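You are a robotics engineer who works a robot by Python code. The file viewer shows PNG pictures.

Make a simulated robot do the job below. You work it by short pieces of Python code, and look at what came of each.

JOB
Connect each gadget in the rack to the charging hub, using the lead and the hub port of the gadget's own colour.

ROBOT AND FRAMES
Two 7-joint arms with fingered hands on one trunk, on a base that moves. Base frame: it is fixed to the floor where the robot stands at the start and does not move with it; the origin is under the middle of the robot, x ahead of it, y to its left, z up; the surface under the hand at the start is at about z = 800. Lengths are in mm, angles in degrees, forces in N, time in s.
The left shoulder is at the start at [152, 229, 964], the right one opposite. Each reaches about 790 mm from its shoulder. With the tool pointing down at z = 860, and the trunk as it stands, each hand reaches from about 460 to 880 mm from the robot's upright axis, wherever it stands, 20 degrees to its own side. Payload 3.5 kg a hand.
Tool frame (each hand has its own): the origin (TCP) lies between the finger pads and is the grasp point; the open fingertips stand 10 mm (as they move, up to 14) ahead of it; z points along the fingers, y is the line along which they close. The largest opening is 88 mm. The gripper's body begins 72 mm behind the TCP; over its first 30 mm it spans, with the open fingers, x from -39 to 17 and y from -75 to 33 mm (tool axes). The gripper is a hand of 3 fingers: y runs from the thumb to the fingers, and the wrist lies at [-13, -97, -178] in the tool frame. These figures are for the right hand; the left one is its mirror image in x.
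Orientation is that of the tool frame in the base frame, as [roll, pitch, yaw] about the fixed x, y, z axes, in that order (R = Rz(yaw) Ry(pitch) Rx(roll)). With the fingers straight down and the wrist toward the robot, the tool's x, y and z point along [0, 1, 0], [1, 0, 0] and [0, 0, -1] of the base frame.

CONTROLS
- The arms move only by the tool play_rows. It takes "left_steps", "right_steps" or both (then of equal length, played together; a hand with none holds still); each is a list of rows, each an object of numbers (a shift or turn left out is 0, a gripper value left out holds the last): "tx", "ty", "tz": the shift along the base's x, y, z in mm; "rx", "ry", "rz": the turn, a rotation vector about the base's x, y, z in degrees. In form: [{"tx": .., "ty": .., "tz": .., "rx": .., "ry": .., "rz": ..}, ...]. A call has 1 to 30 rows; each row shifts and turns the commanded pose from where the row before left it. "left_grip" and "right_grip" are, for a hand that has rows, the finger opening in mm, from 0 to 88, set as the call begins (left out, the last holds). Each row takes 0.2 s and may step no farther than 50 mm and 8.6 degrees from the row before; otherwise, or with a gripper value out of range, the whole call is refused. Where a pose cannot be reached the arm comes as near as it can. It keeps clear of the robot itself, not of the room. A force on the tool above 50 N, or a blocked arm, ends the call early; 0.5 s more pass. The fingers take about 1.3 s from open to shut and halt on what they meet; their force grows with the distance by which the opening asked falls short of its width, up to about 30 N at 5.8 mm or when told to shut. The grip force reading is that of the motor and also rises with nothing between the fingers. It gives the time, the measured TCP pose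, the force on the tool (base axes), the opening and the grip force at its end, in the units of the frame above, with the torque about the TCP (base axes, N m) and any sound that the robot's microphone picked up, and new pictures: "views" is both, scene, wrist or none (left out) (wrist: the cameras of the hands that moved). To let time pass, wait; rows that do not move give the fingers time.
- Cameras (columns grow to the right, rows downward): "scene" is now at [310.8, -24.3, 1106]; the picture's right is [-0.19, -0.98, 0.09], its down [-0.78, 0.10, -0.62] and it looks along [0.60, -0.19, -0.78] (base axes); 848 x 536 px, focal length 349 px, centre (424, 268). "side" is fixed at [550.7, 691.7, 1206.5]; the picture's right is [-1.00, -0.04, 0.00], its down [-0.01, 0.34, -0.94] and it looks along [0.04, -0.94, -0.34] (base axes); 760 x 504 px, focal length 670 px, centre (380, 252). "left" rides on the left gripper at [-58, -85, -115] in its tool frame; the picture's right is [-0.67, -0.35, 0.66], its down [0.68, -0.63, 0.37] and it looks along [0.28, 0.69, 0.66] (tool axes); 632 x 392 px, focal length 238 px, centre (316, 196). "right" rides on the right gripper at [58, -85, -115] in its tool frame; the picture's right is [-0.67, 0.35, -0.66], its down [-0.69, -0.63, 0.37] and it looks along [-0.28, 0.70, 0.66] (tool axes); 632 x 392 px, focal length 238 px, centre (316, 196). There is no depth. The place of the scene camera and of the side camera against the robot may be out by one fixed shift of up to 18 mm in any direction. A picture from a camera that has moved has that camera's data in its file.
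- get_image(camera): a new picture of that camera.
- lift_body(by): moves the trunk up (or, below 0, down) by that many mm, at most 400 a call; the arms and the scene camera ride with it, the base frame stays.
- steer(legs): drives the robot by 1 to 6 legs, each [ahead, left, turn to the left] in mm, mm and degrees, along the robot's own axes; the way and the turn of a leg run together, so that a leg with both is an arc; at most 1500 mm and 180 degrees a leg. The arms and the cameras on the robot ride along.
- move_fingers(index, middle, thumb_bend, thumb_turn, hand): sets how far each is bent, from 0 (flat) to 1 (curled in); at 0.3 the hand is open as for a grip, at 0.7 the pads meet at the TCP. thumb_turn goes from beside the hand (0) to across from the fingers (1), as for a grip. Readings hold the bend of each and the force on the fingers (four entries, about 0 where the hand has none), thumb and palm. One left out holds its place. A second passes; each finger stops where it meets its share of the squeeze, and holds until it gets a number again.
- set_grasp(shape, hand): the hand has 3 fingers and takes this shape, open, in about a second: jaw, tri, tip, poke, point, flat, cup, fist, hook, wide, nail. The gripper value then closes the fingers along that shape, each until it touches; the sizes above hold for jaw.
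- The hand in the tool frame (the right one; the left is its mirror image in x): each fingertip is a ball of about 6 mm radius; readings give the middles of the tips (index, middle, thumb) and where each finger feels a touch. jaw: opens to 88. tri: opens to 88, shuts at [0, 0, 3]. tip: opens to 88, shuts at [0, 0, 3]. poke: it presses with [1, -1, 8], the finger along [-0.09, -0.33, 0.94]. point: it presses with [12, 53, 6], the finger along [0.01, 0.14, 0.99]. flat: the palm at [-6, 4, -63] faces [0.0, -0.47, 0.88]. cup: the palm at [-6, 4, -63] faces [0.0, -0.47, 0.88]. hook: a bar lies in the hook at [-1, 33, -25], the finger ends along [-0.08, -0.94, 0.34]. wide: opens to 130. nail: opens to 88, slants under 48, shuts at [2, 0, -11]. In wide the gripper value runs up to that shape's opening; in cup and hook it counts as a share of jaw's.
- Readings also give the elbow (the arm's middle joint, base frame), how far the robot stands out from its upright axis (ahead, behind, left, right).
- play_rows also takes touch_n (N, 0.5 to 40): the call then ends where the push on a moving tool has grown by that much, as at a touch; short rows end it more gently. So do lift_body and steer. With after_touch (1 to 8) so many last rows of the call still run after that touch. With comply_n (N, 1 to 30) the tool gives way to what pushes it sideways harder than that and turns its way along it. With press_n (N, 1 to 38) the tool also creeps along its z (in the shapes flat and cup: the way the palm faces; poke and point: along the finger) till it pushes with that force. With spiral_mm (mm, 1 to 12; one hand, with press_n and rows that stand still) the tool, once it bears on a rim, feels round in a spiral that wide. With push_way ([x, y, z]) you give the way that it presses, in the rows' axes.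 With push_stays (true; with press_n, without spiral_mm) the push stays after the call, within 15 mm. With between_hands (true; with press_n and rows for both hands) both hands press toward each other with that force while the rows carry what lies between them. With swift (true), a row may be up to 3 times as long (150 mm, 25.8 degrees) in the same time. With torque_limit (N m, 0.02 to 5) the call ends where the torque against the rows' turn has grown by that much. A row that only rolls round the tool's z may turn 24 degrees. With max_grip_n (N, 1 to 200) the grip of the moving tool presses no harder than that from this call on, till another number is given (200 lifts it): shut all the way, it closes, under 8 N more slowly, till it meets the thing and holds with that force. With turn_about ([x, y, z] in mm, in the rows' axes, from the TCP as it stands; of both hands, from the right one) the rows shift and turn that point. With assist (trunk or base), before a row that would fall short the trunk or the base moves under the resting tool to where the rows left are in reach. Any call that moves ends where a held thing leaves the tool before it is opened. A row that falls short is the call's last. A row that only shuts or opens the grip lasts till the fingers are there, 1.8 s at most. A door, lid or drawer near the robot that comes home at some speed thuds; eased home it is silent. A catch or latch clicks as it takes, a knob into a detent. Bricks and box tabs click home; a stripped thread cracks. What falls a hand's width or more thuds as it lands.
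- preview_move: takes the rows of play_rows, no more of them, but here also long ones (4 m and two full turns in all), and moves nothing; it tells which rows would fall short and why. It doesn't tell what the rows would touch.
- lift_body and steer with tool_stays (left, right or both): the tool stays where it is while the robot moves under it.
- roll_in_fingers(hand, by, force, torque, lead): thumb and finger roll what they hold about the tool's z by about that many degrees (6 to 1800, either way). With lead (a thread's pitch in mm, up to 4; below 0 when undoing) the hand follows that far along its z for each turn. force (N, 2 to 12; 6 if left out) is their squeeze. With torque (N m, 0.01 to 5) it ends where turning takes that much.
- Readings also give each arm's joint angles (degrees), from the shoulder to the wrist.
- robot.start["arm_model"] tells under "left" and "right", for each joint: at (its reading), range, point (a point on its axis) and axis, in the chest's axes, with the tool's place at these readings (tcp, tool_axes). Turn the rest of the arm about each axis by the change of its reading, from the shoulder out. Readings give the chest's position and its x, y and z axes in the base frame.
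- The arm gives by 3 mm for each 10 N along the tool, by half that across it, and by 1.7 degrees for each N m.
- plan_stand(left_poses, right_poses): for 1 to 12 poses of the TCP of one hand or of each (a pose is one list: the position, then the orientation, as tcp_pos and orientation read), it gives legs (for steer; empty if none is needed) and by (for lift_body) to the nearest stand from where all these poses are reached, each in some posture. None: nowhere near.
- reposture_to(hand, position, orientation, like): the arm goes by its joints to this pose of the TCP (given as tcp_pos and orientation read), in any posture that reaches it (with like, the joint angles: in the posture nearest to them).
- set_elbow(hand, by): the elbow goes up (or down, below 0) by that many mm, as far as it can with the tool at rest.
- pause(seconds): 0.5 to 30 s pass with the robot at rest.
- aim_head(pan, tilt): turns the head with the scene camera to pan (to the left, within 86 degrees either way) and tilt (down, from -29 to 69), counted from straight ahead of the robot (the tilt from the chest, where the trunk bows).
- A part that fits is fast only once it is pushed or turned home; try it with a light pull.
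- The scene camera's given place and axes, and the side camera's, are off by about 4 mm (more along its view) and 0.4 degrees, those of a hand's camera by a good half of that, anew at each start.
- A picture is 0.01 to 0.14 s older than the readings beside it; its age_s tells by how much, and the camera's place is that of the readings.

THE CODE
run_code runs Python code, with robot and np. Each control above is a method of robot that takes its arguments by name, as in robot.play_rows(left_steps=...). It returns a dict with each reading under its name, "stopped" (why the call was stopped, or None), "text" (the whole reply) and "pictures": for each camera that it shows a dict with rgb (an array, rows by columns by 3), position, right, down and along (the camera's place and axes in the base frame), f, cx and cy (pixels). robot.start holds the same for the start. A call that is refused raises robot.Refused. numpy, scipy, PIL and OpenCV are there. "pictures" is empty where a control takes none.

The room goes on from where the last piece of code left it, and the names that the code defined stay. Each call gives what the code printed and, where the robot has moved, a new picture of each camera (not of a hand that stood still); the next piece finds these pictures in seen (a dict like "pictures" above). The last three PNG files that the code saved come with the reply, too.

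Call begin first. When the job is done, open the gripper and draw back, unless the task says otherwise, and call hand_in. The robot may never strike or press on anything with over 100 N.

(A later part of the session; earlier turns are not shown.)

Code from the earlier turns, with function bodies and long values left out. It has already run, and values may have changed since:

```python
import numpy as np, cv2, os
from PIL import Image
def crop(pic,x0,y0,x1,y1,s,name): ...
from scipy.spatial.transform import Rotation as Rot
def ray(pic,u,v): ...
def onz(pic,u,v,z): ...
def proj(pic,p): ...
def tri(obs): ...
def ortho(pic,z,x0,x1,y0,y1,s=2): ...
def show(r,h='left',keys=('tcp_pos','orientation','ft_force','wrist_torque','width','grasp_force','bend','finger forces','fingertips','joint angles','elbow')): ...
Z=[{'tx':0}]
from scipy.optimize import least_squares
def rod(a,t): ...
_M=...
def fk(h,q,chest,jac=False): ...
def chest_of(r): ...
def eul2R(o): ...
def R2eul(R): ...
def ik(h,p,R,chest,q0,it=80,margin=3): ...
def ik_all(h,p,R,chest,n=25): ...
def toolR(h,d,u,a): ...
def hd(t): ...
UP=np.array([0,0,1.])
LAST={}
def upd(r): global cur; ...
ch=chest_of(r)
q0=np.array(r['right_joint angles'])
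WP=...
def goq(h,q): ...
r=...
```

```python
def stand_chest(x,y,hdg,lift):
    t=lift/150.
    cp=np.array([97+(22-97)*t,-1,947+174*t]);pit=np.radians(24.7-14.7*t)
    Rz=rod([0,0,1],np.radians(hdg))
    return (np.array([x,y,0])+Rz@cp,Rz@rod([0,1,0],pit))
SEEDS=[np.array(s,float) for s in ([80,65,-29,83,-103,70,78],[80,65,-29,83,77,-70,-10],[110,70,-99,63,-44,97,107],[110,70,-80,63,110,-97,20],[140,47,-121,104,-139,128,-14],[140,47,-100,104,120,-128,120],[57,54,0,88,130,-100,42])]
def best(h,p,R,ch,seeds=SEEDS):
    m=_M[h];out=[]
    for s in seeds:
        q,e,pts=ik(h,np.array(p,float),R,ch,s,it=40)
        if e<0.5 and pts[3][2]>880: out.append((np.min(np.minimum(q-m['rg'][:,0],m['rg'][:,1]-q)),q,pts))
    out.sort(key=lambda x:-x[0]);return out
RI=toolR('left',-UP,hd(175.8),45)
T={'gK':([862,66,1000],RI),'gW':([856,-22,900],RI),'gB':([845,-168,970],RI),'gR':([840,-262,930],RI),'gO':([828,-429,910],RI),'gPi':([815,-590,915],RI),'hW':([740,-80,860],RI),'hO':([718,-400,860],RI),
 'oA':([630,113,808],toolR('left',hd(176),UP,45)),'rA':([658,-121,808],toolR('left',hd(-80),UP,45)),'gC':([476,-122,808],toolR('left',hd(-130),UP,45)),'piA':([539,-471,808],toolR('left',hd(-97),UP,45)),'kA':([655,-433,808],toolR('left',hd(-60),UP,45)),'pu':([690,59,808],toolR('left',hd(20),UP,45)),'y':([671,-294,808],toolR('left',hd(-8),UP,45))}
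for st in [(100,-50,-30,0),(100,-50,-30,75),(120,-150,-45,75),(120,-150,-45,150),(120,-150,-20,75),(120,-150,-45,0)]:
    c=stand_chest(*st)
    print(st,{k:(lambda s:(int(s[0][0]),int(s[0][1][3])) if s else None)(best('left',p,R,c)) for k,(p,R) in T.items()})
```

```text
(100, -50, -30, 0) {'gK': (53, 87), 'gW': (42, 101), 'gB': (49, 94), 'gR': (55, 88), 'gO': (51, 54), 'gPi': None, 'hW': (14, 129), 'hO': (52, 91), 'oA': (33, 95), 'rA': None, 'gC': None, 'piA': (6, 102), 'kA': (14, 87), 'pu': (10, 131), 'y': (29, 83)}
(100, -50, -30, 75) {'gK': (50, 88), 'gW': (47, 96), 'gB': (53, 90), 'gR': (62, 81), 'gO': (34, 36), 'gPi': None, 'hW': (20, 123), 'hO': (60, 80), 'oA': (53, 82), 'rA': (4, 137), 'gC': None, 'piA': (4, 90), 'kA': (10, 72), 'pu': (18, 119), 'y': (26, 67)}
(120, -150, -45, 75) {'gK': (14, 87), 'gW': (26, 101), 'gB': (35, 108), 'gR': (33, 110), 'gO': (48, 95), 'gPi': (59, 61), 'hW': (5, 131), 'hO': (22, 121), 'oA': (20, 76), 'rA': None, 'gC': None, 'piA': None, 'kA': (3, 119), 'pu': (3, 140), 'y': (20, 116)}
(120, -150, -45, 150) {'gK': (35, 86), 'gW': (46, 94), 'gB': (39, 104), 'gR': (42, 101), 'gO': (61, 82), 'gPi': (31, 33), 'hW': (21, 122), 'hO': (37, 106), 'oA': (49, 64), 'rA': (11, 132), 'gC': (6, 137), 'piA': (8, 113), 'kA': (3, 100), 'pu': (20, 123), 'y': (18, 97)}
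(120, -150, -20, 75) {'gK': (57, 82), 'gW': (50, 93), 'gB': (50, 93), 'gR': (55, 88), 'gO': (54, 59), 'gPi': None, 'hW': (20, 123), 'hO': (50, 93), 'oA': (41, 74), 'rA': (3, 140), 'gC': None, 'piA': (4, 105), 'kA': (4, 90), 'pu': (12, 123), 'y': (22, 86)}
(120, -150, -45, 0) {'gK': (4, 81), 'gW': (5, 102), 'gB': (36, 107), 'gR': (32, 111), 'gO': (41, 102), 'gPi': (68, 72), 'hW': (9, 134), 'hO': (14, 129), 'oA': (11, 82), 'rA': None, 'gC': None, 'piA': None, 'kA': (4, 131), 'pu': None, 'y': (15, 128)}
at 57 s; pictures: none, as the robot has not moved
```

```python
H='left'
def pose(r=None):
    r=r or cur
    return np.array(r['left_tcp_pos'],float),eul2R(r['left_orientation'])
def base_now():
    c,A=chest_of(cur);hdg=np.degrees(np.arctan2(A[1,1],A[0,1]))-90
    x,y,_=cur['robot x, y, heading'];return x,y,hdg
def steer_to(x,y,hdg,**kw):
    x0,y0,h0=base_now();legs=[]
    dh=hdg-h0
    if abs(dh)>1: legs.append([0,0,float(dh)]);h0=hdg
    d=rod([0,0,1],-np.radians(h0))@np.array([x-x0,y-y0,0])
    if np.linalg.norm(d)>8: legs.append([float(d[0]),float(d[1]),0])
    if not legs: return cur
    r=upd(robot.steer(legs=legs,**kw));print('steer',r['stopped'],r['robot x, y, heading'],r['stands out']);return r
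XT,YT=hd(-4.2),hd(85.8)
def T2(p): p=np.asarray(p,float);return np.stack([p@XT,p@YT,p[...,2]],-1)
# boxes in the table frame: name, lo, hi
GP={'black':[862,66,969],'white':[856,-22,877],'yellow':[851,-92,924],'blue':[845,-169,943],'red':[840,-262,902],'green':[831,-347,929],'orange':[828,-429,886],'purple':[822,-518,916],'pink':[816,-590,890]}
GS={'black':(6,37),'white':(12,27),'yellow':(12,16),'blue':(12,35),'red':(24,32),'green':(10,24),'orange':(15,30),'purple':(16,35),'pink':(14,17)}
def boxes():
    B=[('table',[430,-620,760],[900,228,800]),('wall',[-2000,-2000,0],[2000,-602,3000]),('shelf',[945,-620,1000],[2000,-180,2000]),('hub',[712,-378,800],[775,6,835]),('rack',[815,-590,800],[895,190,836]),('rail',[-260,-610,1060],[420,-520,1110])]
    for k,p in GP.items():
        c=T2(p);B.append((k,[c[0]-GS[k][0],c[1]-GS[k][1],800],[c[0]+GS[k][0],c[1]+GS[k][1],c[2]]))
    return B
HANDS=[([13,-97,-178],48),([13,-70,-140],42),([12,-45,-108],32),([-58,-85,-115],26),([5,-5,-85],24),([5,20,-72],20),([0,-35,-70],22),([0,-32,-45],12),([0,38,-35],11),([8,22,-30],10),([8,0,-30],9),([0,-25,-18],9),([0,28,-12],9)]
def clear(p,R,pts=None):
    sp=[(p+R@np.array(c,float),rad,'h%d'%i) for i,(c,rad) in enumerate(HANDS)]
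    if pts is not None:
        for t in np.linspace(0,1,6):
            sp.append((pts[1]+(pts[3]-pts[1])*t,62,'upper'));sp.append((pts[3]+(pts[5]-pts[3])*t,55,'fore'))
    C=T2(np.array([s[0] for s in sp]));rad=np.array([s[1] for s in sp]);bestd=(1e9,)
    for n,lo,hi in boxes():
        d=np.linalg.norm(np.maximum(0,np.maximum(np.array(lo)-C,C-np.array(hi))),axis=1)-rad
        i=d.argmin()
        if d[i]<bestd[0]: bestd=(round(float(d[i]),1),n,sp[i][2])
    return bestd
def mkrows(p0,R0,p1,R1,step=30,ang=6,nmin=1):
    dp=np.asarray(p1,float)-p0;rv=np.degrees(Rot.from_matrix(R1@R0.T).as_rotvec())
    n=int(max(nmin,np.ceil(np.linalg.norm(dp)/step),np.ceil(np.linalg.norm(rv)/ang)))
    return [dict(zip(('tx','ty','tz','rx','ry','rz'),map(float,np.r_[dp,rv]/n))) for _ in range(n)]
def sim(way,q=None,ch=None,p0=None,R0=None,verbose=True):
    ch=ch or chest_of(cur);q=np.array(cur['left_joint angles'] if q is None else q,float)
    if p0 is None: p0,R0=pose()
    worst=(1e9,);emax=0;m=_M['left']
    for p1,R1 in way:
        for row in mkrows(p0,R0,p1,R1,30,8):
            p0=p0+np.array([row['tx'],row['ty'],row['tz']]);R0=Rot.from_rotvec(np.radians([row['rx'],row['ry'],row['rz']])).as_matrix()@R0
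            q,e,pts=ik('left',p0,R0,ch,q,it=30);emax=max(emax,e)
            c=clear(p0,R0,pts)
            if c[0]<worst[0]: worst=c
        if verbose: print('  ',p0,'q',q.round(),'err',round(emax,1),'elb',pts[3].round(),worst)
    return q,emax,worst
def move(p1,R1=None,step=30,ang=6,check=True,**kw):
    p0,R0=pose();R1=R0 if R1 is None else R1
    rows=mkrows(p0,R0,p1,R1,step,ang)
    for i in range(0,len(rows),30):
        if check:
            pv=robot.preview_move(left_steps=rows[i:i+30])
            if not pv_ok(pv): raise RuntimeError('preview: '+pv['text'])
        r=upd(robot.play_rows(left_steps=rows[i:i+30],**kw))
        if r['stopped']: print('STOPPED',r['stopped']);break
    return r
steer_to(100,-50,-25)
upd(robot.set_grasp(shape='tip',hand='left'))
upd(robot.play_rows(left_steps=Z*4,left_grip=30))
upd(robot.aim_head(pan=5,tilt=35))
p,R=pose();print(p,R2eul(R),cur['left_joint angles'],cur['chest position'])
print(robot.preview_move(left_steps=[{'tz':-40}]*4))
print(robot.preview_move(left_steps=[{'tx':50}]*14))
sim([(np.array([650,-50,1080.]),R)])
```

```text
steer None [95.4, -54.3, -24.8] [532.0, 256.0, 370.0, 371.0]
[ 554.6 -212.2 1285.8] [-179.9   -0.1   65.1] [147.1, 51.7, -88.4, 84.6, 138.2, -107.0, 97.8] [115.8, -61.5, 1121.0]
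{'stopped': None, 'text': 'every row is in reach\nleft fingertips at the last pose, as now bent (base frame): [[571.0, -223.0, 1122.0], [554.0, -205.0, 1166.0], [533.0, -204.0, 1124.0]]', 'every row is in reach': '', 'left fingertips at the last pose, as now bent (base frame)': [[571.0, -223.0, 1122.0], [554.0, -205.0, 1166.0], [533.0, -204.0, 1124.0]], 'pictures': {}}
{'stopped': None, 'text': 'left hand would fall short: row 5, 6, 7, 8, 9, 10, 11, 12, 13, 14 (row 5: the arm is stretched; short by 47.0 mm and 0.0 degrees; no clear posture reaches the last pose from here; it does with the base 600.0 mm ahead and 0.0 to the left; with assist the robot looks for a place from which the rows are in reach)\nleft fingertips at the last pose, as now bent (base frame): [[1271.0, -223.0, 1282.0], [1254.0, -205.0, 1326.0], [1233.0, -204.0, 1284.0]]', 'left hand would fall short': 'row 5, 6, 7, 8, 9, 10, 11, 12, 13, 14 (row 5: the arm is stretched; short by 47.0 mm and 0.0 degrees; no clear posture reaches the last pose from here; it does with the base 600.0 mm ahead and 0.0 to the left; with assist the robot looks for a place from which the rows are in reach)', 'left fingertips at the last pose, as now bent (base frame)': [[1271.0, -223.0, 1282.0], [1254.0, -205.0, 1326.0], [1233.0, -204.0, 1284.0]], 'pictures': {}}
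   [ 650.  -50. 1080.] q [118.  86. -91. 119. 105. -81.  86.] err 0.0 elb [ 497.  280. 1259.] (221.1, 'blue', 'h12')
at 64 s; pictures: scene, right, left, side
```

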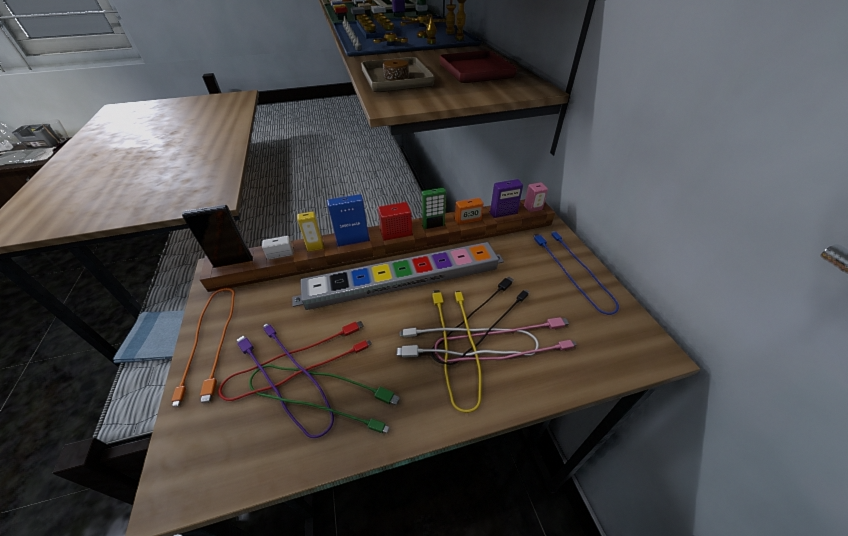

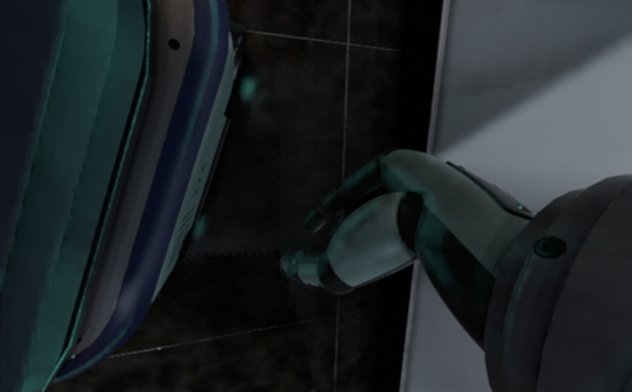

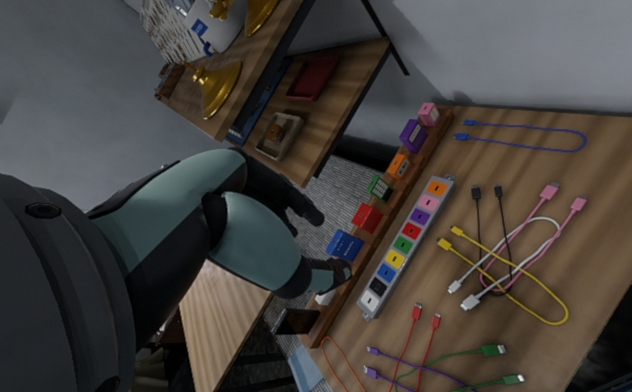

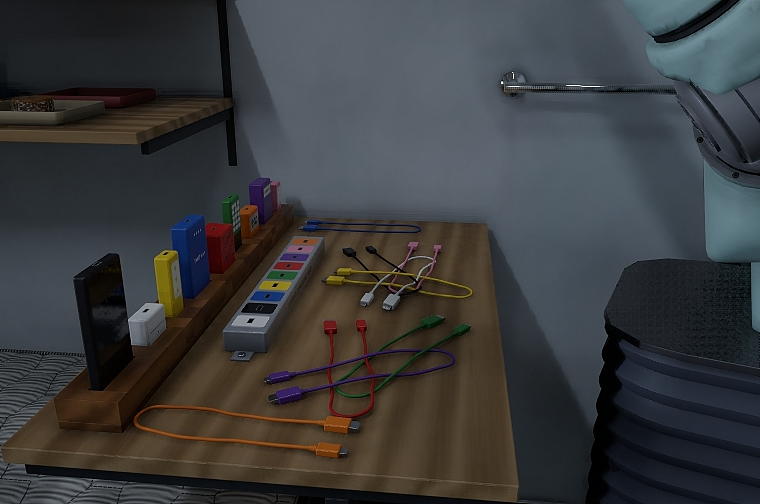

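```python
def pv_ok(pv): return 'every row is in reach' in pv['text']
RV=lambda yaw: eul2R([180,0,yaw])
way=[(np.array([650,-50,1100.]),RV(65)),(np.array([780,130,1030.]),RV(65)),(np.array([790,0,1020.]),RV(65)),(np.array([780,-130,1010.]),RV(55)),(np.array([760,-260,1000.]),RV(45)),(np.array([740,-350,990.]),RV(35)),
 (np.array([700,-350,920.]),RI),(np.array([720,-220,900.]),RI),(np.array([730,-80,900.]),RI),(np.array([720,-80,1030.]),RI),(np.array([820,-80,1030.]),RI)]
sim(way)
```

```text
[ 650.  -50. 1100.] q [121.  86. -90. 118. 109. -83.  85.] err 0.0 elb [ 494.  280. 1264.] (234.6, 'blue', 'h12')
   [ 780.  130. 1030.] q [102. 100. -93.  95. 111. -59.  35.] err 0.0 elb [ 460.  343. 1221.] (82.6, 'black', 'h12')
   [ 790.    0. 1020.] q [105.  82. -94.  92. 102. -61.  55.] err 0.0 elb [ 520.  268. 1222.] (68.8, 'black', 'h12')
   [ 780. -130. 1010.] q [106.  63. -92.  81. 102. -60.  53.] err 0.0 elb [ 555.  178. 1214.] (68.8, 'black', 'h12')
   [ 760. -260. 1000.] q [106.  41. -88.  62. 106. -60.  43.] err 0.0 elb [ 559.   67. 1192.] (68.8, 'black', 'h12')
   [ 740. -350.  990.] q [105.  21. -81.  33. 114. -63.  22.] err 0.2 elb [ 524.  -32. 1161.] (68.8, 'black', 'h12')
   [ 700. -350.  920.] q [103.  31. -99.  76.  52. -40.  30.] err 0.2 elb [ 551.   21. 1156.] (68.8, 'black', 'h12')
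   [ 720. -220.  900.] q [ 96.  54. -98.  98.  39. -38.  34.] err 0.2 elb [ 569.  143. 1154.] (64.5, 'hub', 'h12')
   [730. -80. 900.] q [  91.   77. -100.  111.   29.  -26.   29.] err 0.2 elb [ 535.  264. 1169.] (64.5, 'hub', 'h12')
   [ 720.  -80. 1030.] q [ 123.   84. -116.  116.   65.  -26.    7.] err 0.2 elb [ 501.  273. 1259.] (64.5, 'hub', 'h12')
   [ 820.  -80. 1030.] q [ 119.   74. -118.   90.  112.  -16.  -46.] err 0.3 elb [ 527.  228. 1253.] (64.5, 'hub', 'h12')
at 64 s; pictures: none, as the robot has not moved
```

```python
def snap(cam='left'):
    pic=robot.get_image(camera=cam)['pictures'][cam];LAST[cam]=pic;return pic
def sheet(pics,name,cols=3,s=1.0):
    ims=[cv2.resize(np.asarray(p['rgb'] if isinstance(p,dict) else p),None,fx=s,fy=s,interpolation=cv2.INTER_CUBIC) for p in pics]
    h=max(i.shape[0] for i in ims);w=max(i.shape[1] for i in ims);rows=(len(ims)+cols-1)//cols
    out=np.zeros((rows*h,cols*w,3),np.uint8)
    for i,im in enumerate(ims): out[i//cols*h:i//cols*h+im.shape[0],i%cols*w:i%cols*w+im.shape[1]]=im
    Image.fromarray(out).save(name)
SV=[]
way[5]=(np.array([720,-330,990.]),RV(35))
for p1,R1 in way:
    r=move(p1,R1)
    if r['stopped']: break
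    upd(robot.pause(seconds=0.5))
    pic=snap();pic['tool']=pose();SV.append(pic)
    print(pose()[0],R2eul(pose()[1]),cur['left_joint angles'],cur['chest position'])
sheet(SV[:6],'a.png',2,1.25);sheet(SV[6:],'b.png',2,1.25)
```

```text
[ 650.5  -52.6 1101.7] [-179.9    0.    65.1] [120.6, 85.6, -88.7, 117.9, 109.3, -84.1, 85.6] [117.2, -61.0, 1121.1]
[ 776.6  130.1 1028. ] [179.9   0.1  65. ] [98.9, 101.2, -88.9, 97.0, 110.3, -58.8, 35.7] [117.5, -59.8, 1121.1]
[ 793.9   -0.  1020.5] [179.9   0.1  65. ] [105.5, 81.9, -93.1, 91.9, 101.9, -61.2, 54.7] [118.3, -61.3, 1120.4]
[ 776.  -130.2 1009.2] [-179.9   -0.4   55.2] [106.4, 64.0, -91.7, 84.0, 101.0, -61.0, 55.3] [117.6, -60.9, 1121.8]
[ 762.  -258.5 1004.2] [-179.9    0.1   44.7] [106.3, 42.6, -87.7, 63.3, 106.4, -61.1, 43.6] [117.8, -62.8, 1121.8]
[ 720.7 -329.   987.9] [179.9   0.1  35.2] [105.7, 32.1, -85.6, 56.5, 107.7, -59.2, 35.9] [117.6, -63.1, 1121.9]
[ 698.8 -350.7  919.8] [-179.5  -45.1   -4.6] [101.3, 31.8, -96.1, 78.0, 51.9, -42.6, 29.5] [117.4, -63.0, 1122.3]
[ 719.7 -220.   898. ] [179.6 -44.9  -3.9] [93.3, 54.3, -95.0, 99.0, 38.7, -39.6, 32.7] [117.2, -60.7, 1120.9]
[730.  -80.9 899.2] [-179.9  -44.7   -4.4] [89.4, 77.7, -98.0, 111.8, 31.1, -27.0, 26.8] [116.9, -60.1, 1121.3]
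[ 719.8  -83.5 1030.2] [179.8 -45.1  -4.2] [119.1, 84.5, -111.3, 117.1, 65.3, -28.9, 6.9] [116.9, -60.1, 1120.9]
[ 822.2  -77.4 1031.4] [-179.5  -45.1   -4.3] [115.7, 75.7, -112.9, 91.2, 106.1, -19.7, -40.6] [117.2, -60.2, 1120.9]
at 91 s; pictures: scene, left, side, a.png, b.png
```

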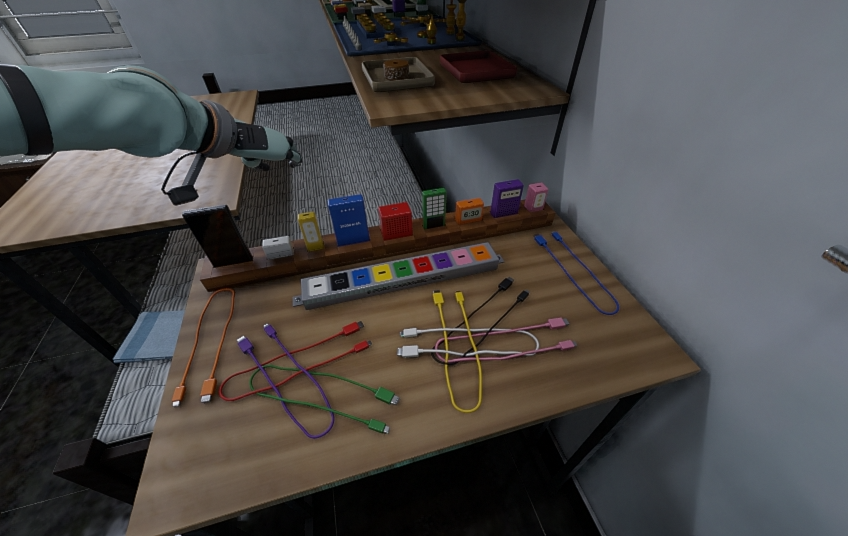

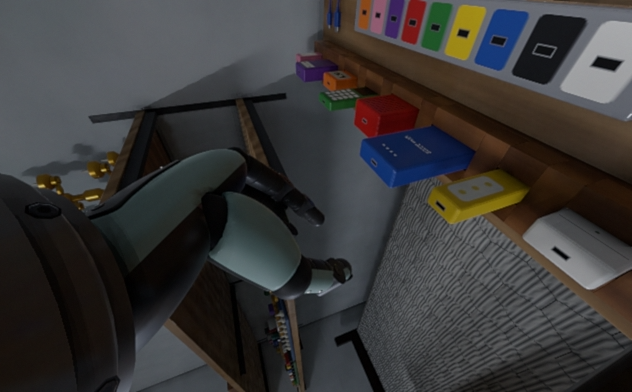

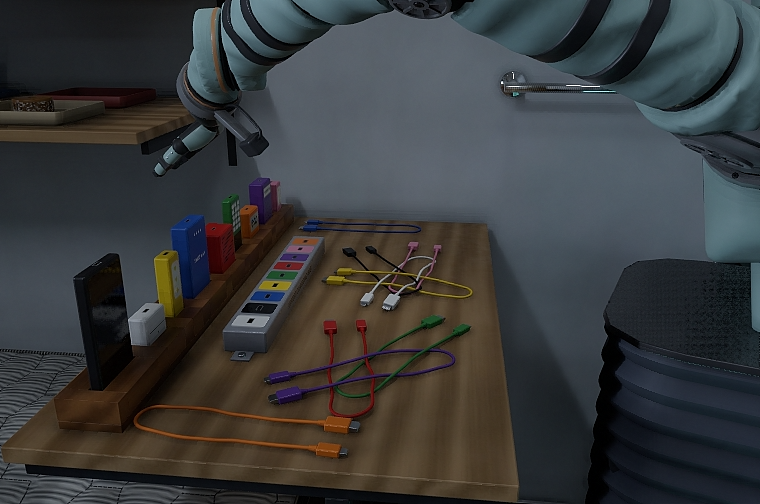

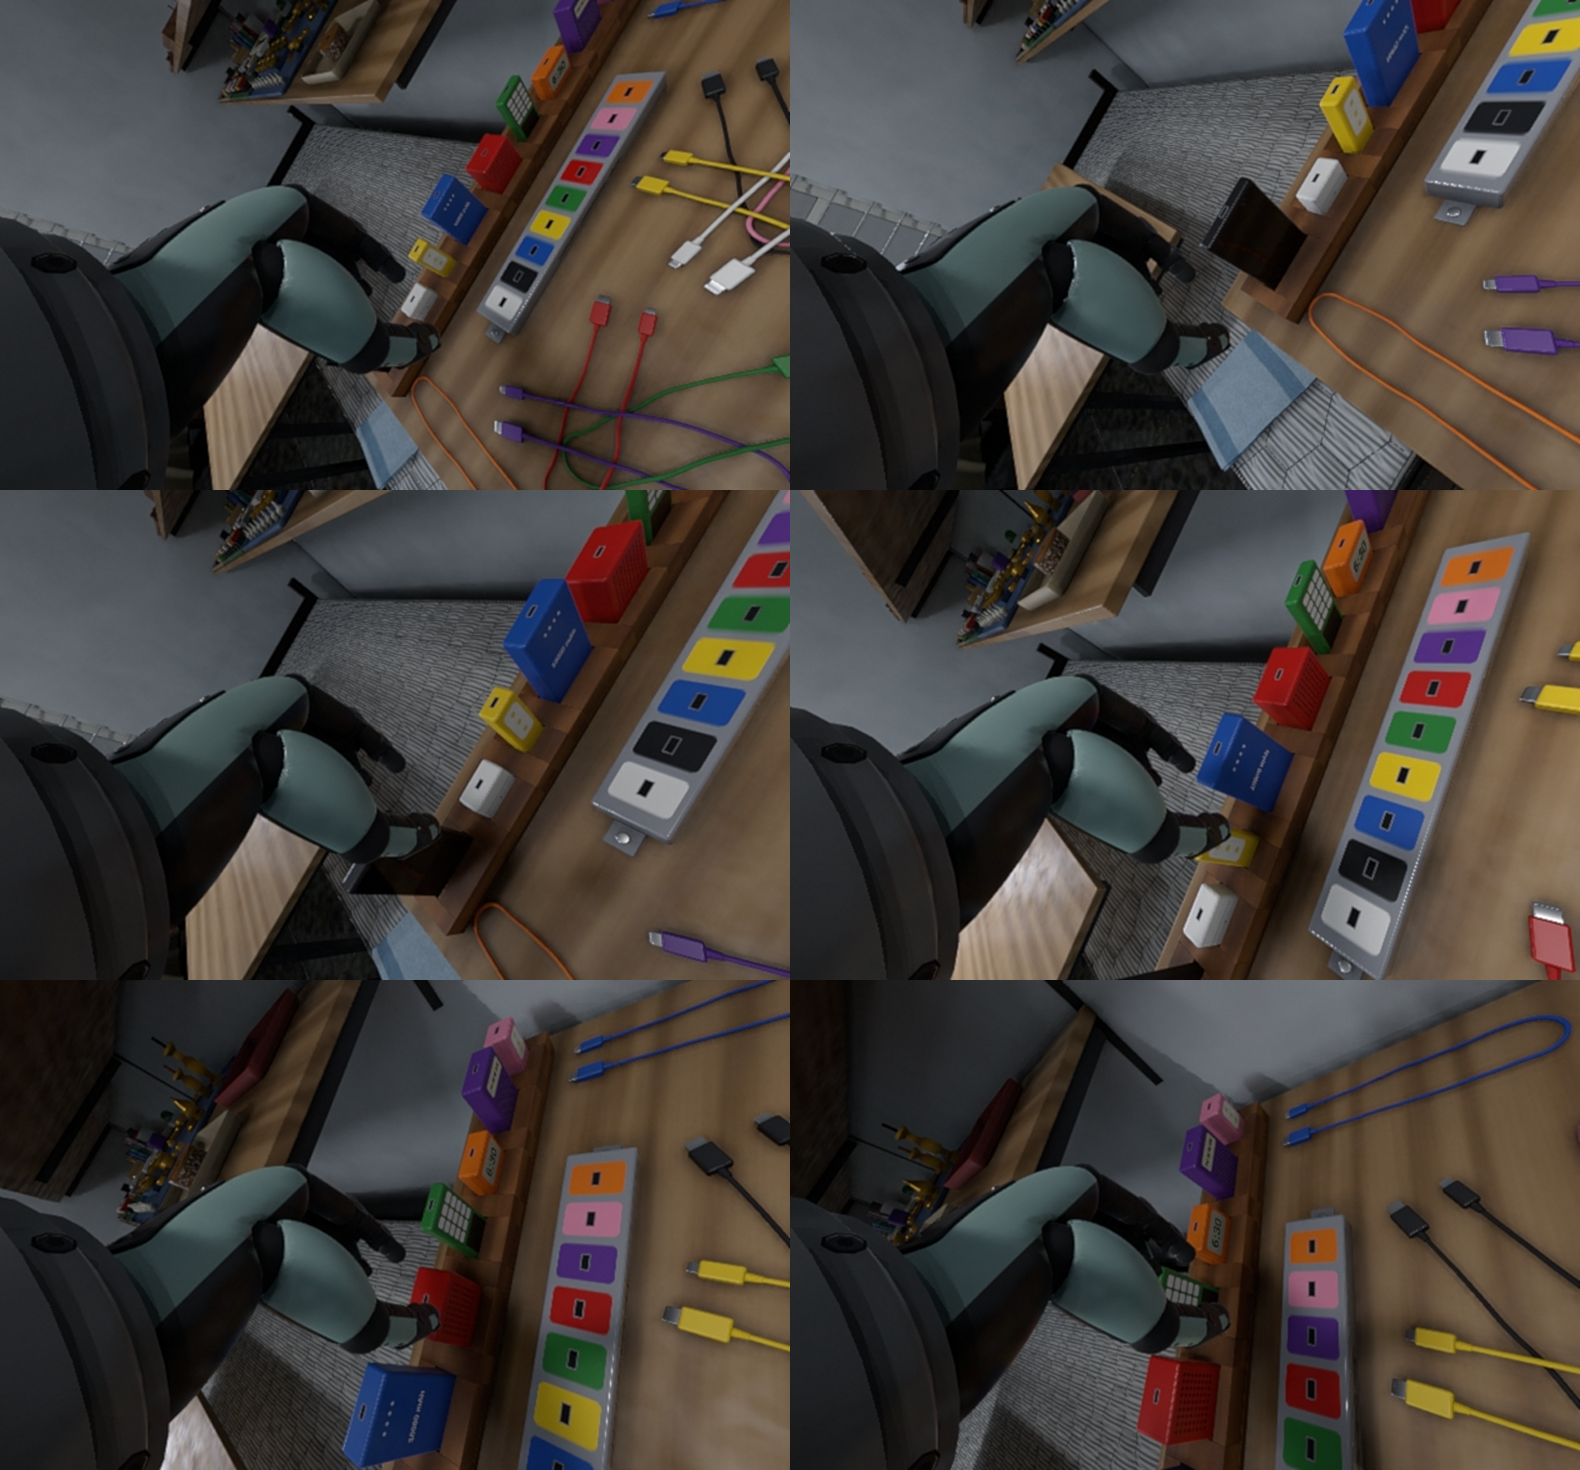

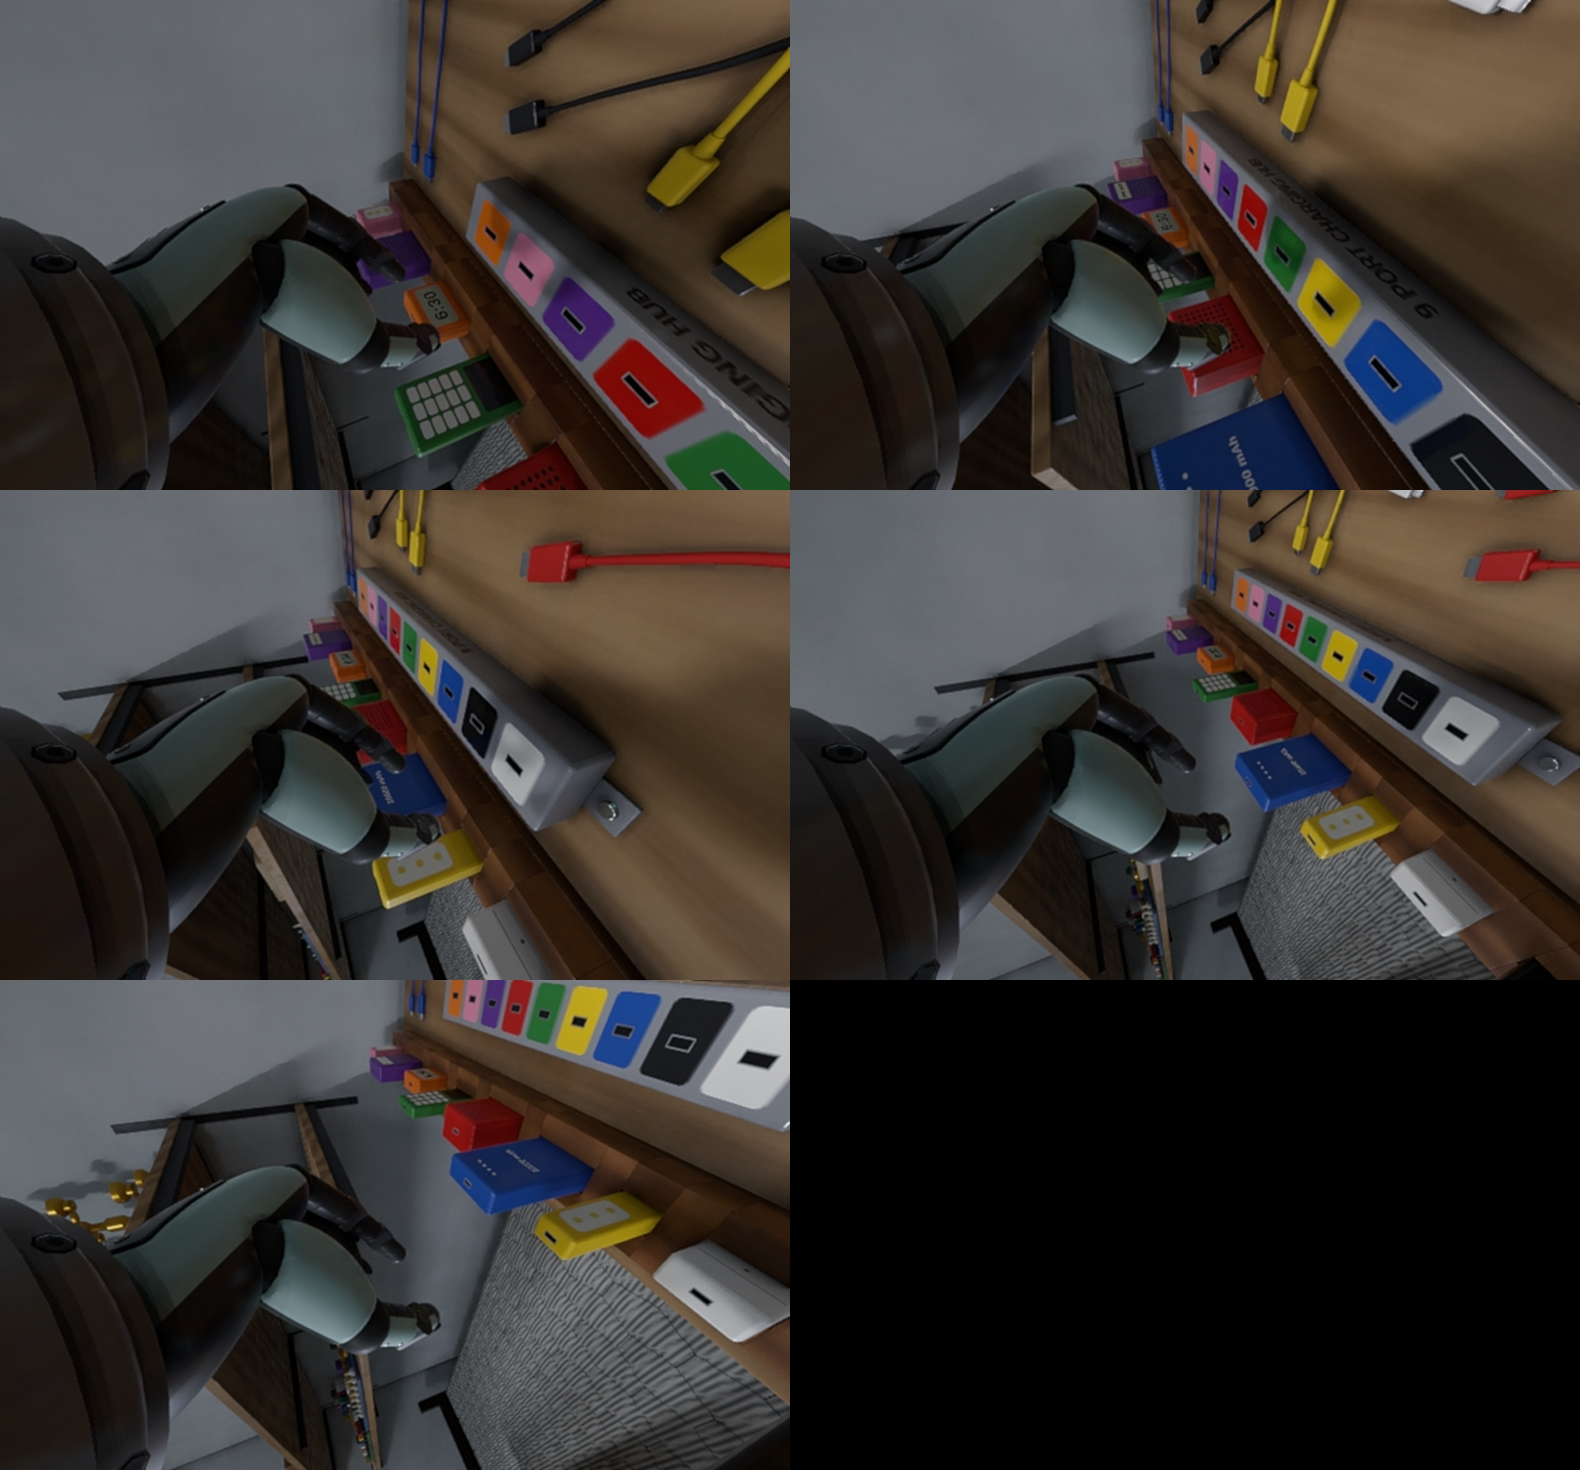

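```python
HC=['white','black','blue','yellow','green','red','purple','pink','orange']
HP={c:np.array([740.3,-80.4,835])-YT*40*i for i,c in enumerate(HC)}
def patch(pic,c,half=(15,15),s=8,ax=None):
    ex,ey=(XT,YT) if ax is None else ax
    a=np.arange(half[0],-half[0],-1/s)-0.5/s;b=np.arange(half[1],-half[1],-1/s)-0.5/s
    B,A=np.meshgrid(b,a)
    W=np.asarray(c,float)+A[...,None]*ex+B[...,None]*ey
    uv=proj(pic,W).astype(np.float32)-0.5
    return cv2.remap(np.asarray(pic['rgb']).astype(np.uint8),uv[...,0],uv[...,1],cv2.INTER_CUBIC),W
def inview(pic,c,m=12):
    q=np.asarray(c)-pic['position']
    if q@pic['along']<20: return False
    u,v=proj(pic,c);return m<u<2*pic['cx']-m and m<v<2*pic['cy']-m
ims=[]
for pic in SV:
    for c in HC:
        ims.append(patch(pic,HP[c],(15,18),4)[0] if inview(pic,HP[c]) else np.zeros((120,144,3),np.uint8))
sheet(ims,'a.png',9)
ims=[]
for pic in SV:
    for c in GP:
        ims.append(patch(pic,GP[c],(15,18),4)[0] if inview(pic,GP[c]) else np.zeros((120,144,3),np.uint8))
sheet(ims,'b.png',9)
for pic in SV[:4]:
    p,R=pic['tool'];print((pic['position']-p)@R,np.round(np.array([pic['right'],pic['down'],pic['along']])@R,4).tolist())
```

```text
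[ -57.4  -84.7 -115.1] [[-0.6701, -0.3491, 0.6549], [0.6859, -0.6285, 0.3669], [0.2835, 0.6951, 0.6607]]
[ -57.4  -86.3 -114.7] [[-0.6707, -0.3473, 0.6553], [0.685, -0.629, 0.3677], [0.2844, 0.6955, 0.6598]]
[ -59.9  -84.6 -115.9] [[-0.6697, -0.3499, 0.6551], [0.6864, -0.6284, 0.3661], [0.2835, 0.6947, 0.661]]
[ -58.8  -85.4 -115.9] [[-0.6691, -0.3487, 0.6563], [0.6867, -0.6278, 0.3665], [0.2842, 0.6959, 0.6596]]
at 91 s; pictures: a.png, b.png
```

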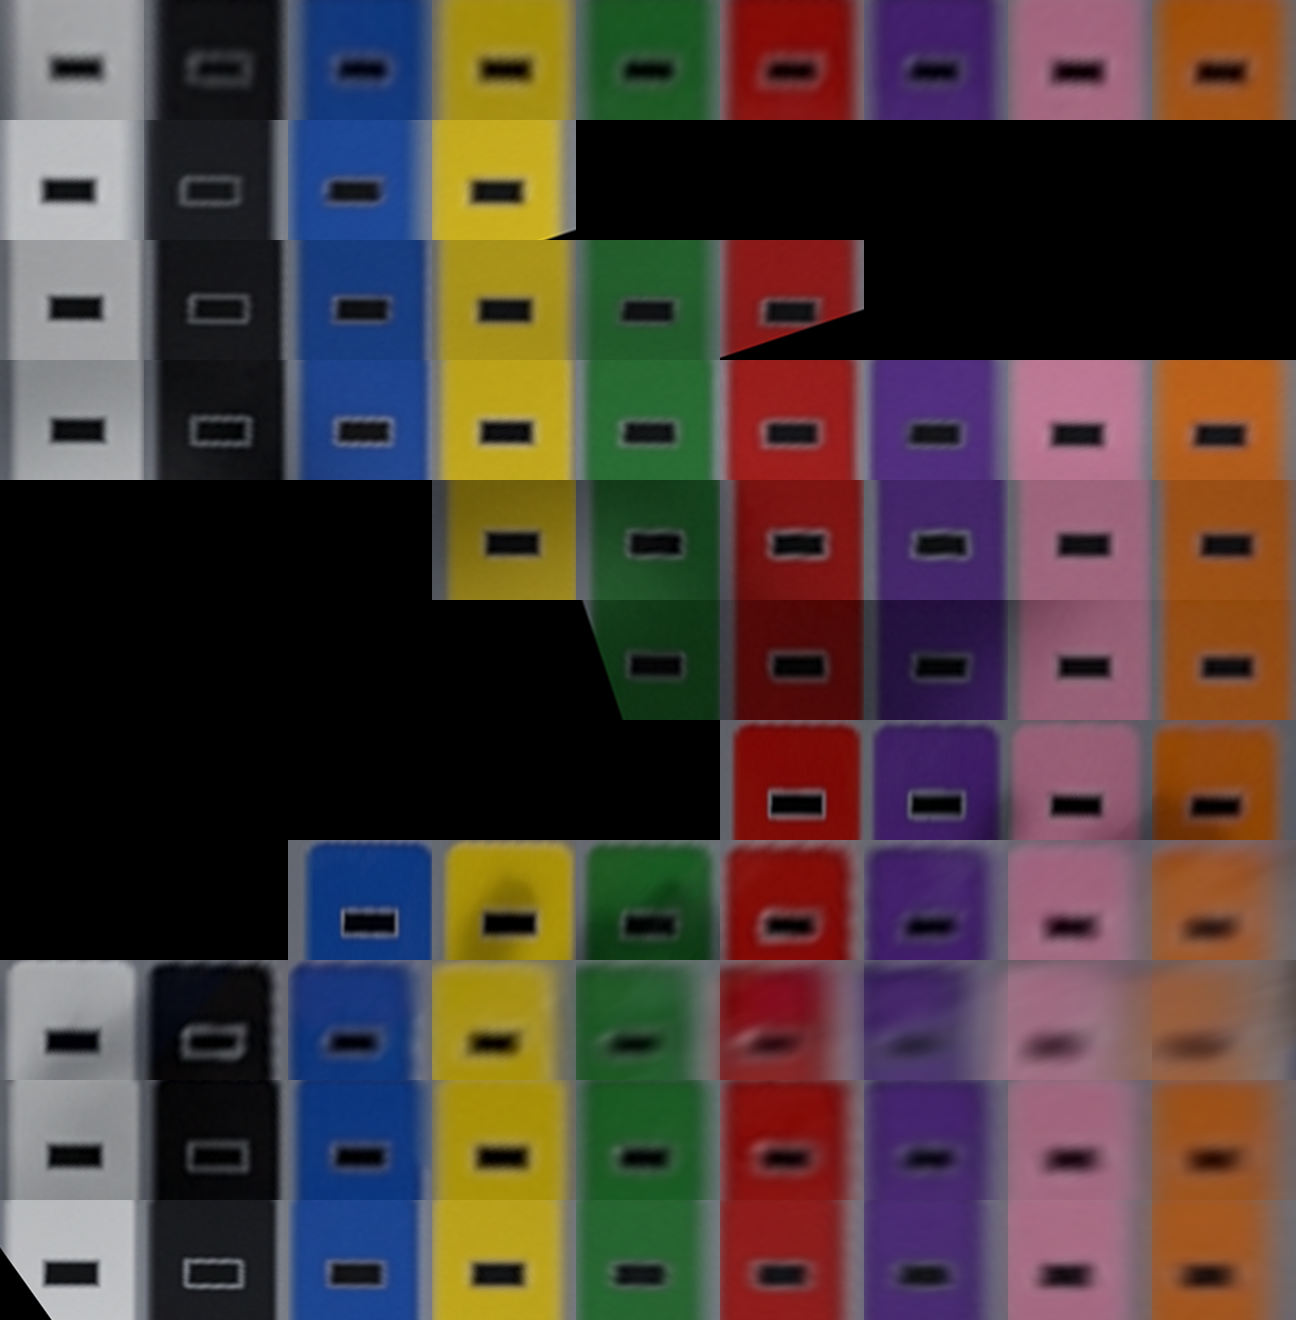

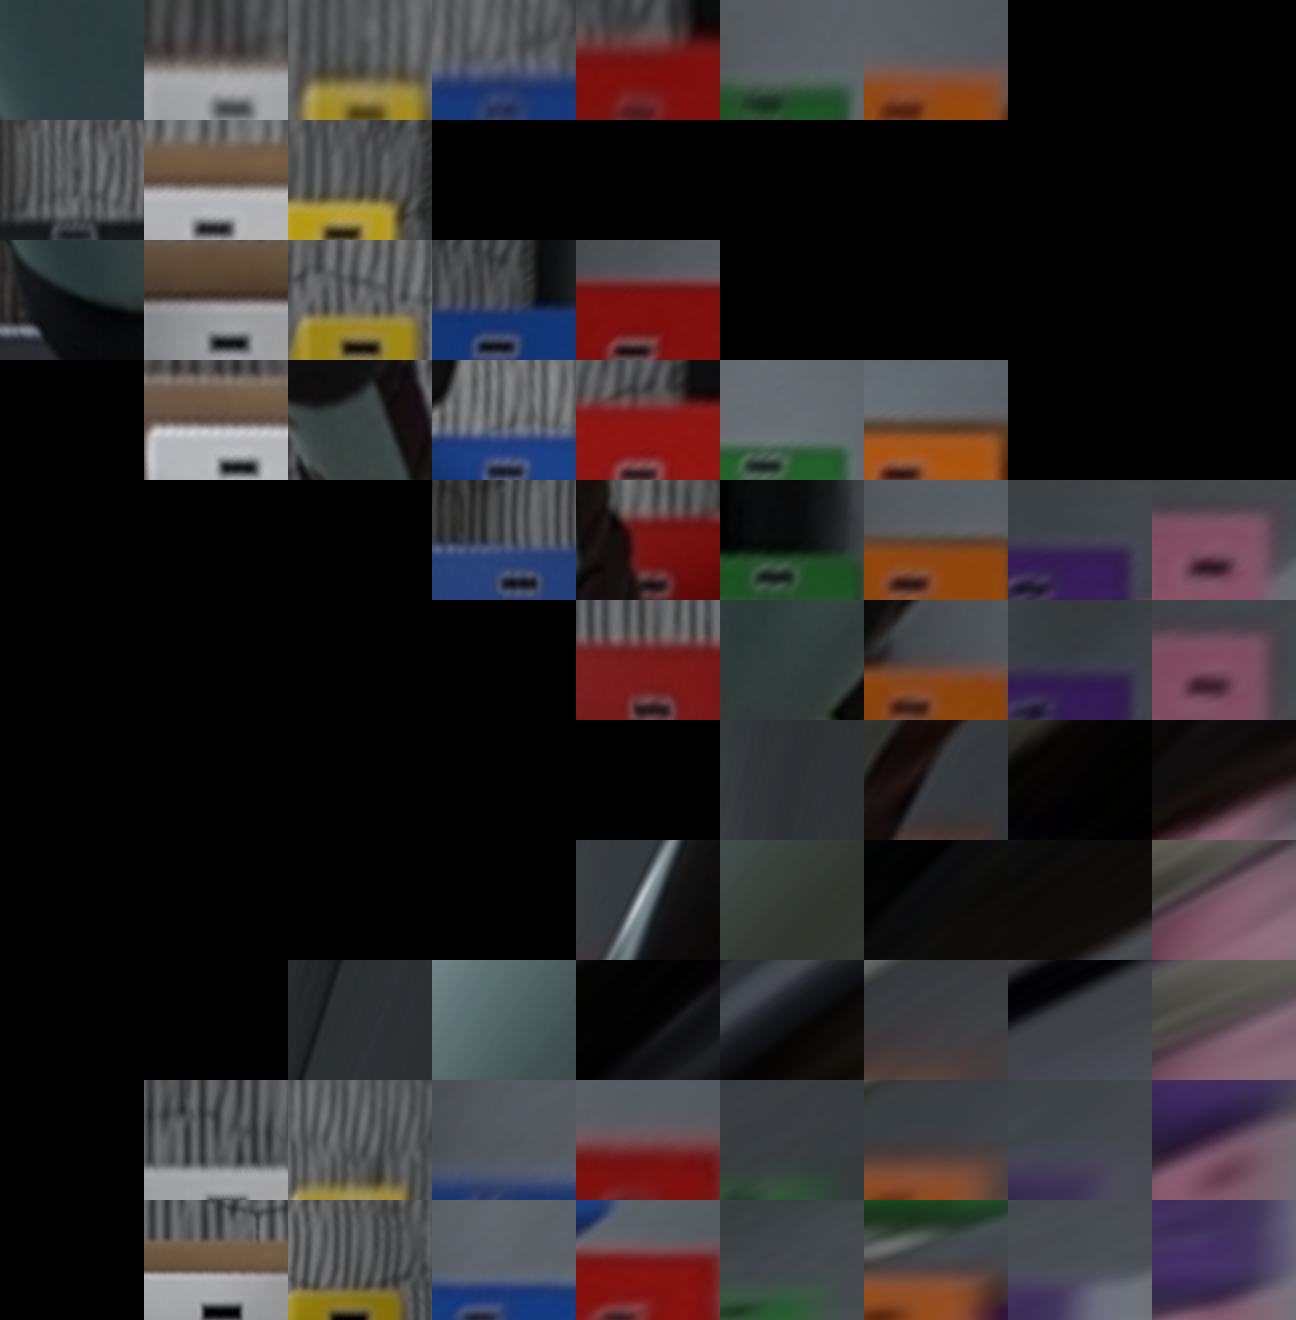

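```python
from scipy import ndimage as ndi
def find_port(pic,c,size,half=(9,14),s=6):
    im,W=patch(pic,c,half,s);g=im.astype(float).max(2)
    h_,w_=size
    a=np.arange(-(h_/2+1.5)*s,(h_/2+1.5)*s+1)/s;b=np.arange(-(w_/2+1.5)*s,(w_/2+1.5)*s+1)/s
    a=a-a.mean();b=b-b.mean()
    B,A=np.meshgrid(b,a);ins=(abs(A)<h_/2)&(abs(B)<w_/2)
    t=ndi.gaussian_filter(np.where(ins,0.,1.),0.5*s).astype(np.float32)
    m=cv2.matchTemplate(g.astype(np.float32),t,cv2.TM_CCOEFF_NORMED)
    i,j=np.unravel_index(m.argmax(),m.shape)
    ii=i+(t.shape[0]-1)/2;jj=j+(t.shape[1]-1)/2
    P_=np.array([ndi.map_coordinates(W[...,k],[[ii],[jj]],order=1)[0] for k in range(3)])
    return P_,m.max()
OBS=[]
for i,pic in enumerate(SV):
    for c in HC:
        p0=HP[c]-3*XT
        if inview(pic,p0,20) and np.linalg.norm(p0-pic['position'])<360:
            P_,sc=find_port(pic,p0,(5.4,12.8))
            if sc>0.7: OBS.append((i,'h'+c,proj(pic,P_)))
    for c in GP:
        p0=np.array(GP[c])-(5 if c=='pink' else 12)*XT
        if inview(pic,p0,15) and np.linalg.norm(p0-pic['position'])<400 and pic['position'][2]>p0[2]+80:
            P_,sc=find_port(pic,p0,(3.2,9),half=(8,18))
            if sc>0.7: OBS.append((i,'g'+c,proj(pic,P_)))
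names=sorted({o[1] for o in OBS});print({n:sum(o[1]==n for o in OBS) for n in names})
def corr(pic,x):
    A=np.column_stack([pic['right'],pic['down'],pic['along']])
    U,_,Vt=np.linalg.svd(A);A=U@Vt
    A2=A@Rot.from_rotvec(np.radians(x[3:6])).as_matrix()
    q=dict(pic);q.update(position=pic['position']+A@x[:3],right=A2[:,0],down=A2[:,1],along=A2[:,2]);q['f']=pic['f']*(1+x[6]/100) if len(x)>6 else pic['f'];return q
X0=np.array([HP[n[1:]] if n[0]=='h' else GP[n[1:]] for n in names],float)
def res(x):
    pics=[corr(p,x[:7]) for p in SV];X=x[7:].reshape(-1,3)
    e=[proj(pics[i],X[names.index(n)])-uv for i,n,uv in OBS]
    return np.r_[np.ravel(e)/0.3,x[:3]/2.5,x[3:6]/0.3,x[6]/0.3,(X-X0).ravel()/30]
sol=least_squares(res,np.r_[np.zeros(7),X0.ravel()],loss='soft_l1')
np.set_printoptions(precision=2)
print(sol.x[:7]);e=sol.fun[:2*len(OBS)].reshape(-1,2)*0.3
for i in range(len(SV)):
    k=[j for j,o in enumerate(OBS) if o[0]==i];print(i,len(k),e[k].mean(0),e[k].std(0))
for n,X in zip(names,sol.x[7:].reshape(-1,3)): print(n,X,T2(X))
```

```text
{'gblue': 5, 'ggreen': 2, 'gorange': 2, 'gpurple': 2, 'gred': 5, 'gwhite': 5, 'gyellow': 3, 'hblack': 3, 'hblue': 6, 'hgreen': 5, 'horange': 4, 'hpink': 4, 'hpurple': 5, 'hred': 6, 'hwhite': 5, 'hyellow': 7}
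[ 1.65  0.    2.97 -0.13  0.12 -0.29 -0.14]
code17:42: RuntimeWarning: Mean of empty slice.
  k=[j for j,o in enumerate(OBS) if o[0]==i];print(i,len(k),e[k].mean(0),e[k].std(0))
numpy/_core/_methods.py:136: RuntimeWarning: invalid value encountered in divide
  ret = um.true_divide(
numpy/_core/_methods.py:222: RuntimeWarning: Degrees of freedom <= 0 for slice
  ret = _var(a, axis=axis, dtype=dtype, out=out, ddof=ddof,
numpy/_core/_methods.py:180: RuntimeWarning: invalid value encountered in divide
  arrmean = um.true_divide(arrmean, div, out=arrmean,
numpy/_core/_methods.py:211: RuntimeWarning: invalid value encountered in divide
  ret = um.true_divide(
0 0 [nan nan] [nan nan]
1 2 [ 0.15 -0.06] [0.14 0.04]
2 8 [0.18 0.29] [0.18 0.26]
3 11 [-0.72 -0.51] [0.24 0.41]
4 10 [0.54 0.29] [0.34 0.22]
5 7 [-0.09 -0.08] [0.22 0.13]
6 4 [-1.24 -0.08] [0.11 0.05]
7 7 [0.44 0.53] [0.2  0.12]
8 5 [ 0.12 -0.47] [0.06 0.35]
9 7 [0.9 0.8] [2.26 2.16]
10 8 [-0.22 -0.17] [0.25 0.16]
gblue [ 837.89 -171.08  934.83] [ 848.17 -109.25  934.83]
ggreen [ 824.6  -344.65  922.09] [ 847.62 -283.34  922.09]
gorange [ 819.75 -424.56  879.37] [ 848.64 -363.38  879.37]
gpurple [ 813.56 -509.84  909.72] [ 848.72 -448.89  909.72]
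gred [ 830.77 -262.06  894.95] [ 847.73 -200.51  894.95]
gwhite [848.6  -25.26 867.17] [848.17  36.95 867.17]
gyellow [844.89 -94.9  913.3 ] [849.57 -32.77 913.3 ]
hblack [ 735.17 -122.56  830.96] [742.17 -68.39 830.96]
hblue [ 732.82 -163.68  829.59] [ 742.84 -109.57  829.59]
hgreen [ 726.89 -243.36  830.07] [ 742.76 -189.47  830.07]
horange [ 715.38 -402.3   830.04] [ 742.92 -348.82  830.04]
hpink [ 718.07 -362.21  830.13] [ 742.67 -308.65  830.13]
hpurple [ 720.55 -322.15  830.55] [ 742.21 -268.51  830.55]
hred [ 723.44 -282.44  830.44] [ 742.18 -228.7   830.44]
hwhite [738.25 -82.71 830.72] [742.33 -28.42 830.72]
hyellow [ 729.89 -203.38  829.92] [ 742.83 -149.37  829.92]
at 91 s; pictures: none, as the robot has not moved
```

```python
OFF=np.array([-58,-85,-115.])
for k in range(3):
    r=upd(robot.pause(seconds=0.5));pic=snap();p,R=pose()
    print(p,r['left_orientation'],pic['position']-R@OFF,pic['along'].round(4).tolist())
for k in range(3):
    r=upd(robot.play_rows(left_steps=Z*2,views='wrist'));pic=r['pictures']['left'];p,R=pose()
    print(p,r['left_orientation'],pic['position']-R@OFF,pic['along'].round(4).tolist())
for k in range(6):
    r=upd(robot.play_rows(left_steps=[{'tz':2*(-1)**k},{},{}],views='wrist'));pic=r['pictures']['left'];p,R=pose()
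    print(p,r['left_orientation'],pic['position']-R@OFF,pic['along'].round(4).tolist(),proj(pic,find_port(pic,[738,-82.7,830.3],(5.4,12.8))[0]))
```

```text
[ 822.3  -77.4 1031.3] [-179.5, -45.1, -4.3] [ 821.38  -76.67 1031.39] [0.6215, -0.7359, -0.2691]
[ 822.3  -77.4 1031.3] [-179.5, -45.1, -4.3] [ 821.38  -76.67 1031.39] [0.6215, -0.7359, -0.2691]
[ 822.3  -77.4 1031.4] [-179.5, -45.1, -4.3] [ 821.38  -76.67 1031.39] [0.6214, -0.7359, -0.2691]
[ 822.3  -77.4 1031.4] [-179.5, -45.1, -4.3] [ 821.38  -76.67 1031.39] [0.6215, -0.7359, -0.2691]
[ 822.3  -77.4 1031.4] [-179.5, -45.1, -4.3] [ 821.38  -76.77 1031.39] [0.6214, -0.7359, -0.2691]
[ 822.3  -77.4 1031.4] [-179.5, -45.1, -4.3] [ 821.38  -76.67 1031.39] [0.6215, -0.7359, -0.269]
[ 820.5  -77.  1033.7] [-179.5, -45.1, -4.3] [ 821.28  -77.77 1033.29] [0.6203, -0.737, -0.2684] [609.06  64.68]
[ 821.7  -76.5 1032.3] [-179.5, -45.1, -4.3] [ 822.28  -77.07 1031.89] [0.6196, -0.7371, -0.2697] [607.48  63.76]
[ 820.6  -76.5 1032.6] [-179.5, -45.1, -4.3] [ 819.68  -77.47 1033.59] [0.62, -0.7373, -0.2682] [607.91  65.2 ]
[ 820.8  -77.8 1032.8] [-179.5, -45.1, -4.3] [ 820.98  -77.97 1032.89] [0.6209, -0.736, -0.2697] [608.01  64.56]
[ 821.1  -77.1 1034.8] [-179.5, -45.1, -4.3] [ 820.58  -78.47 1034.39] [0.6204, -0.7369, -0.2683] [608.53  65.02]
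[ 821.8  -76.2 1032.4] [-179.5, -45.1, -4.3] [ 820.58  -76.47 1031.59] [0.6208, -0.7365, -0.2686] [606.67  64.34]
at 98 s; pictures: scene, side
```

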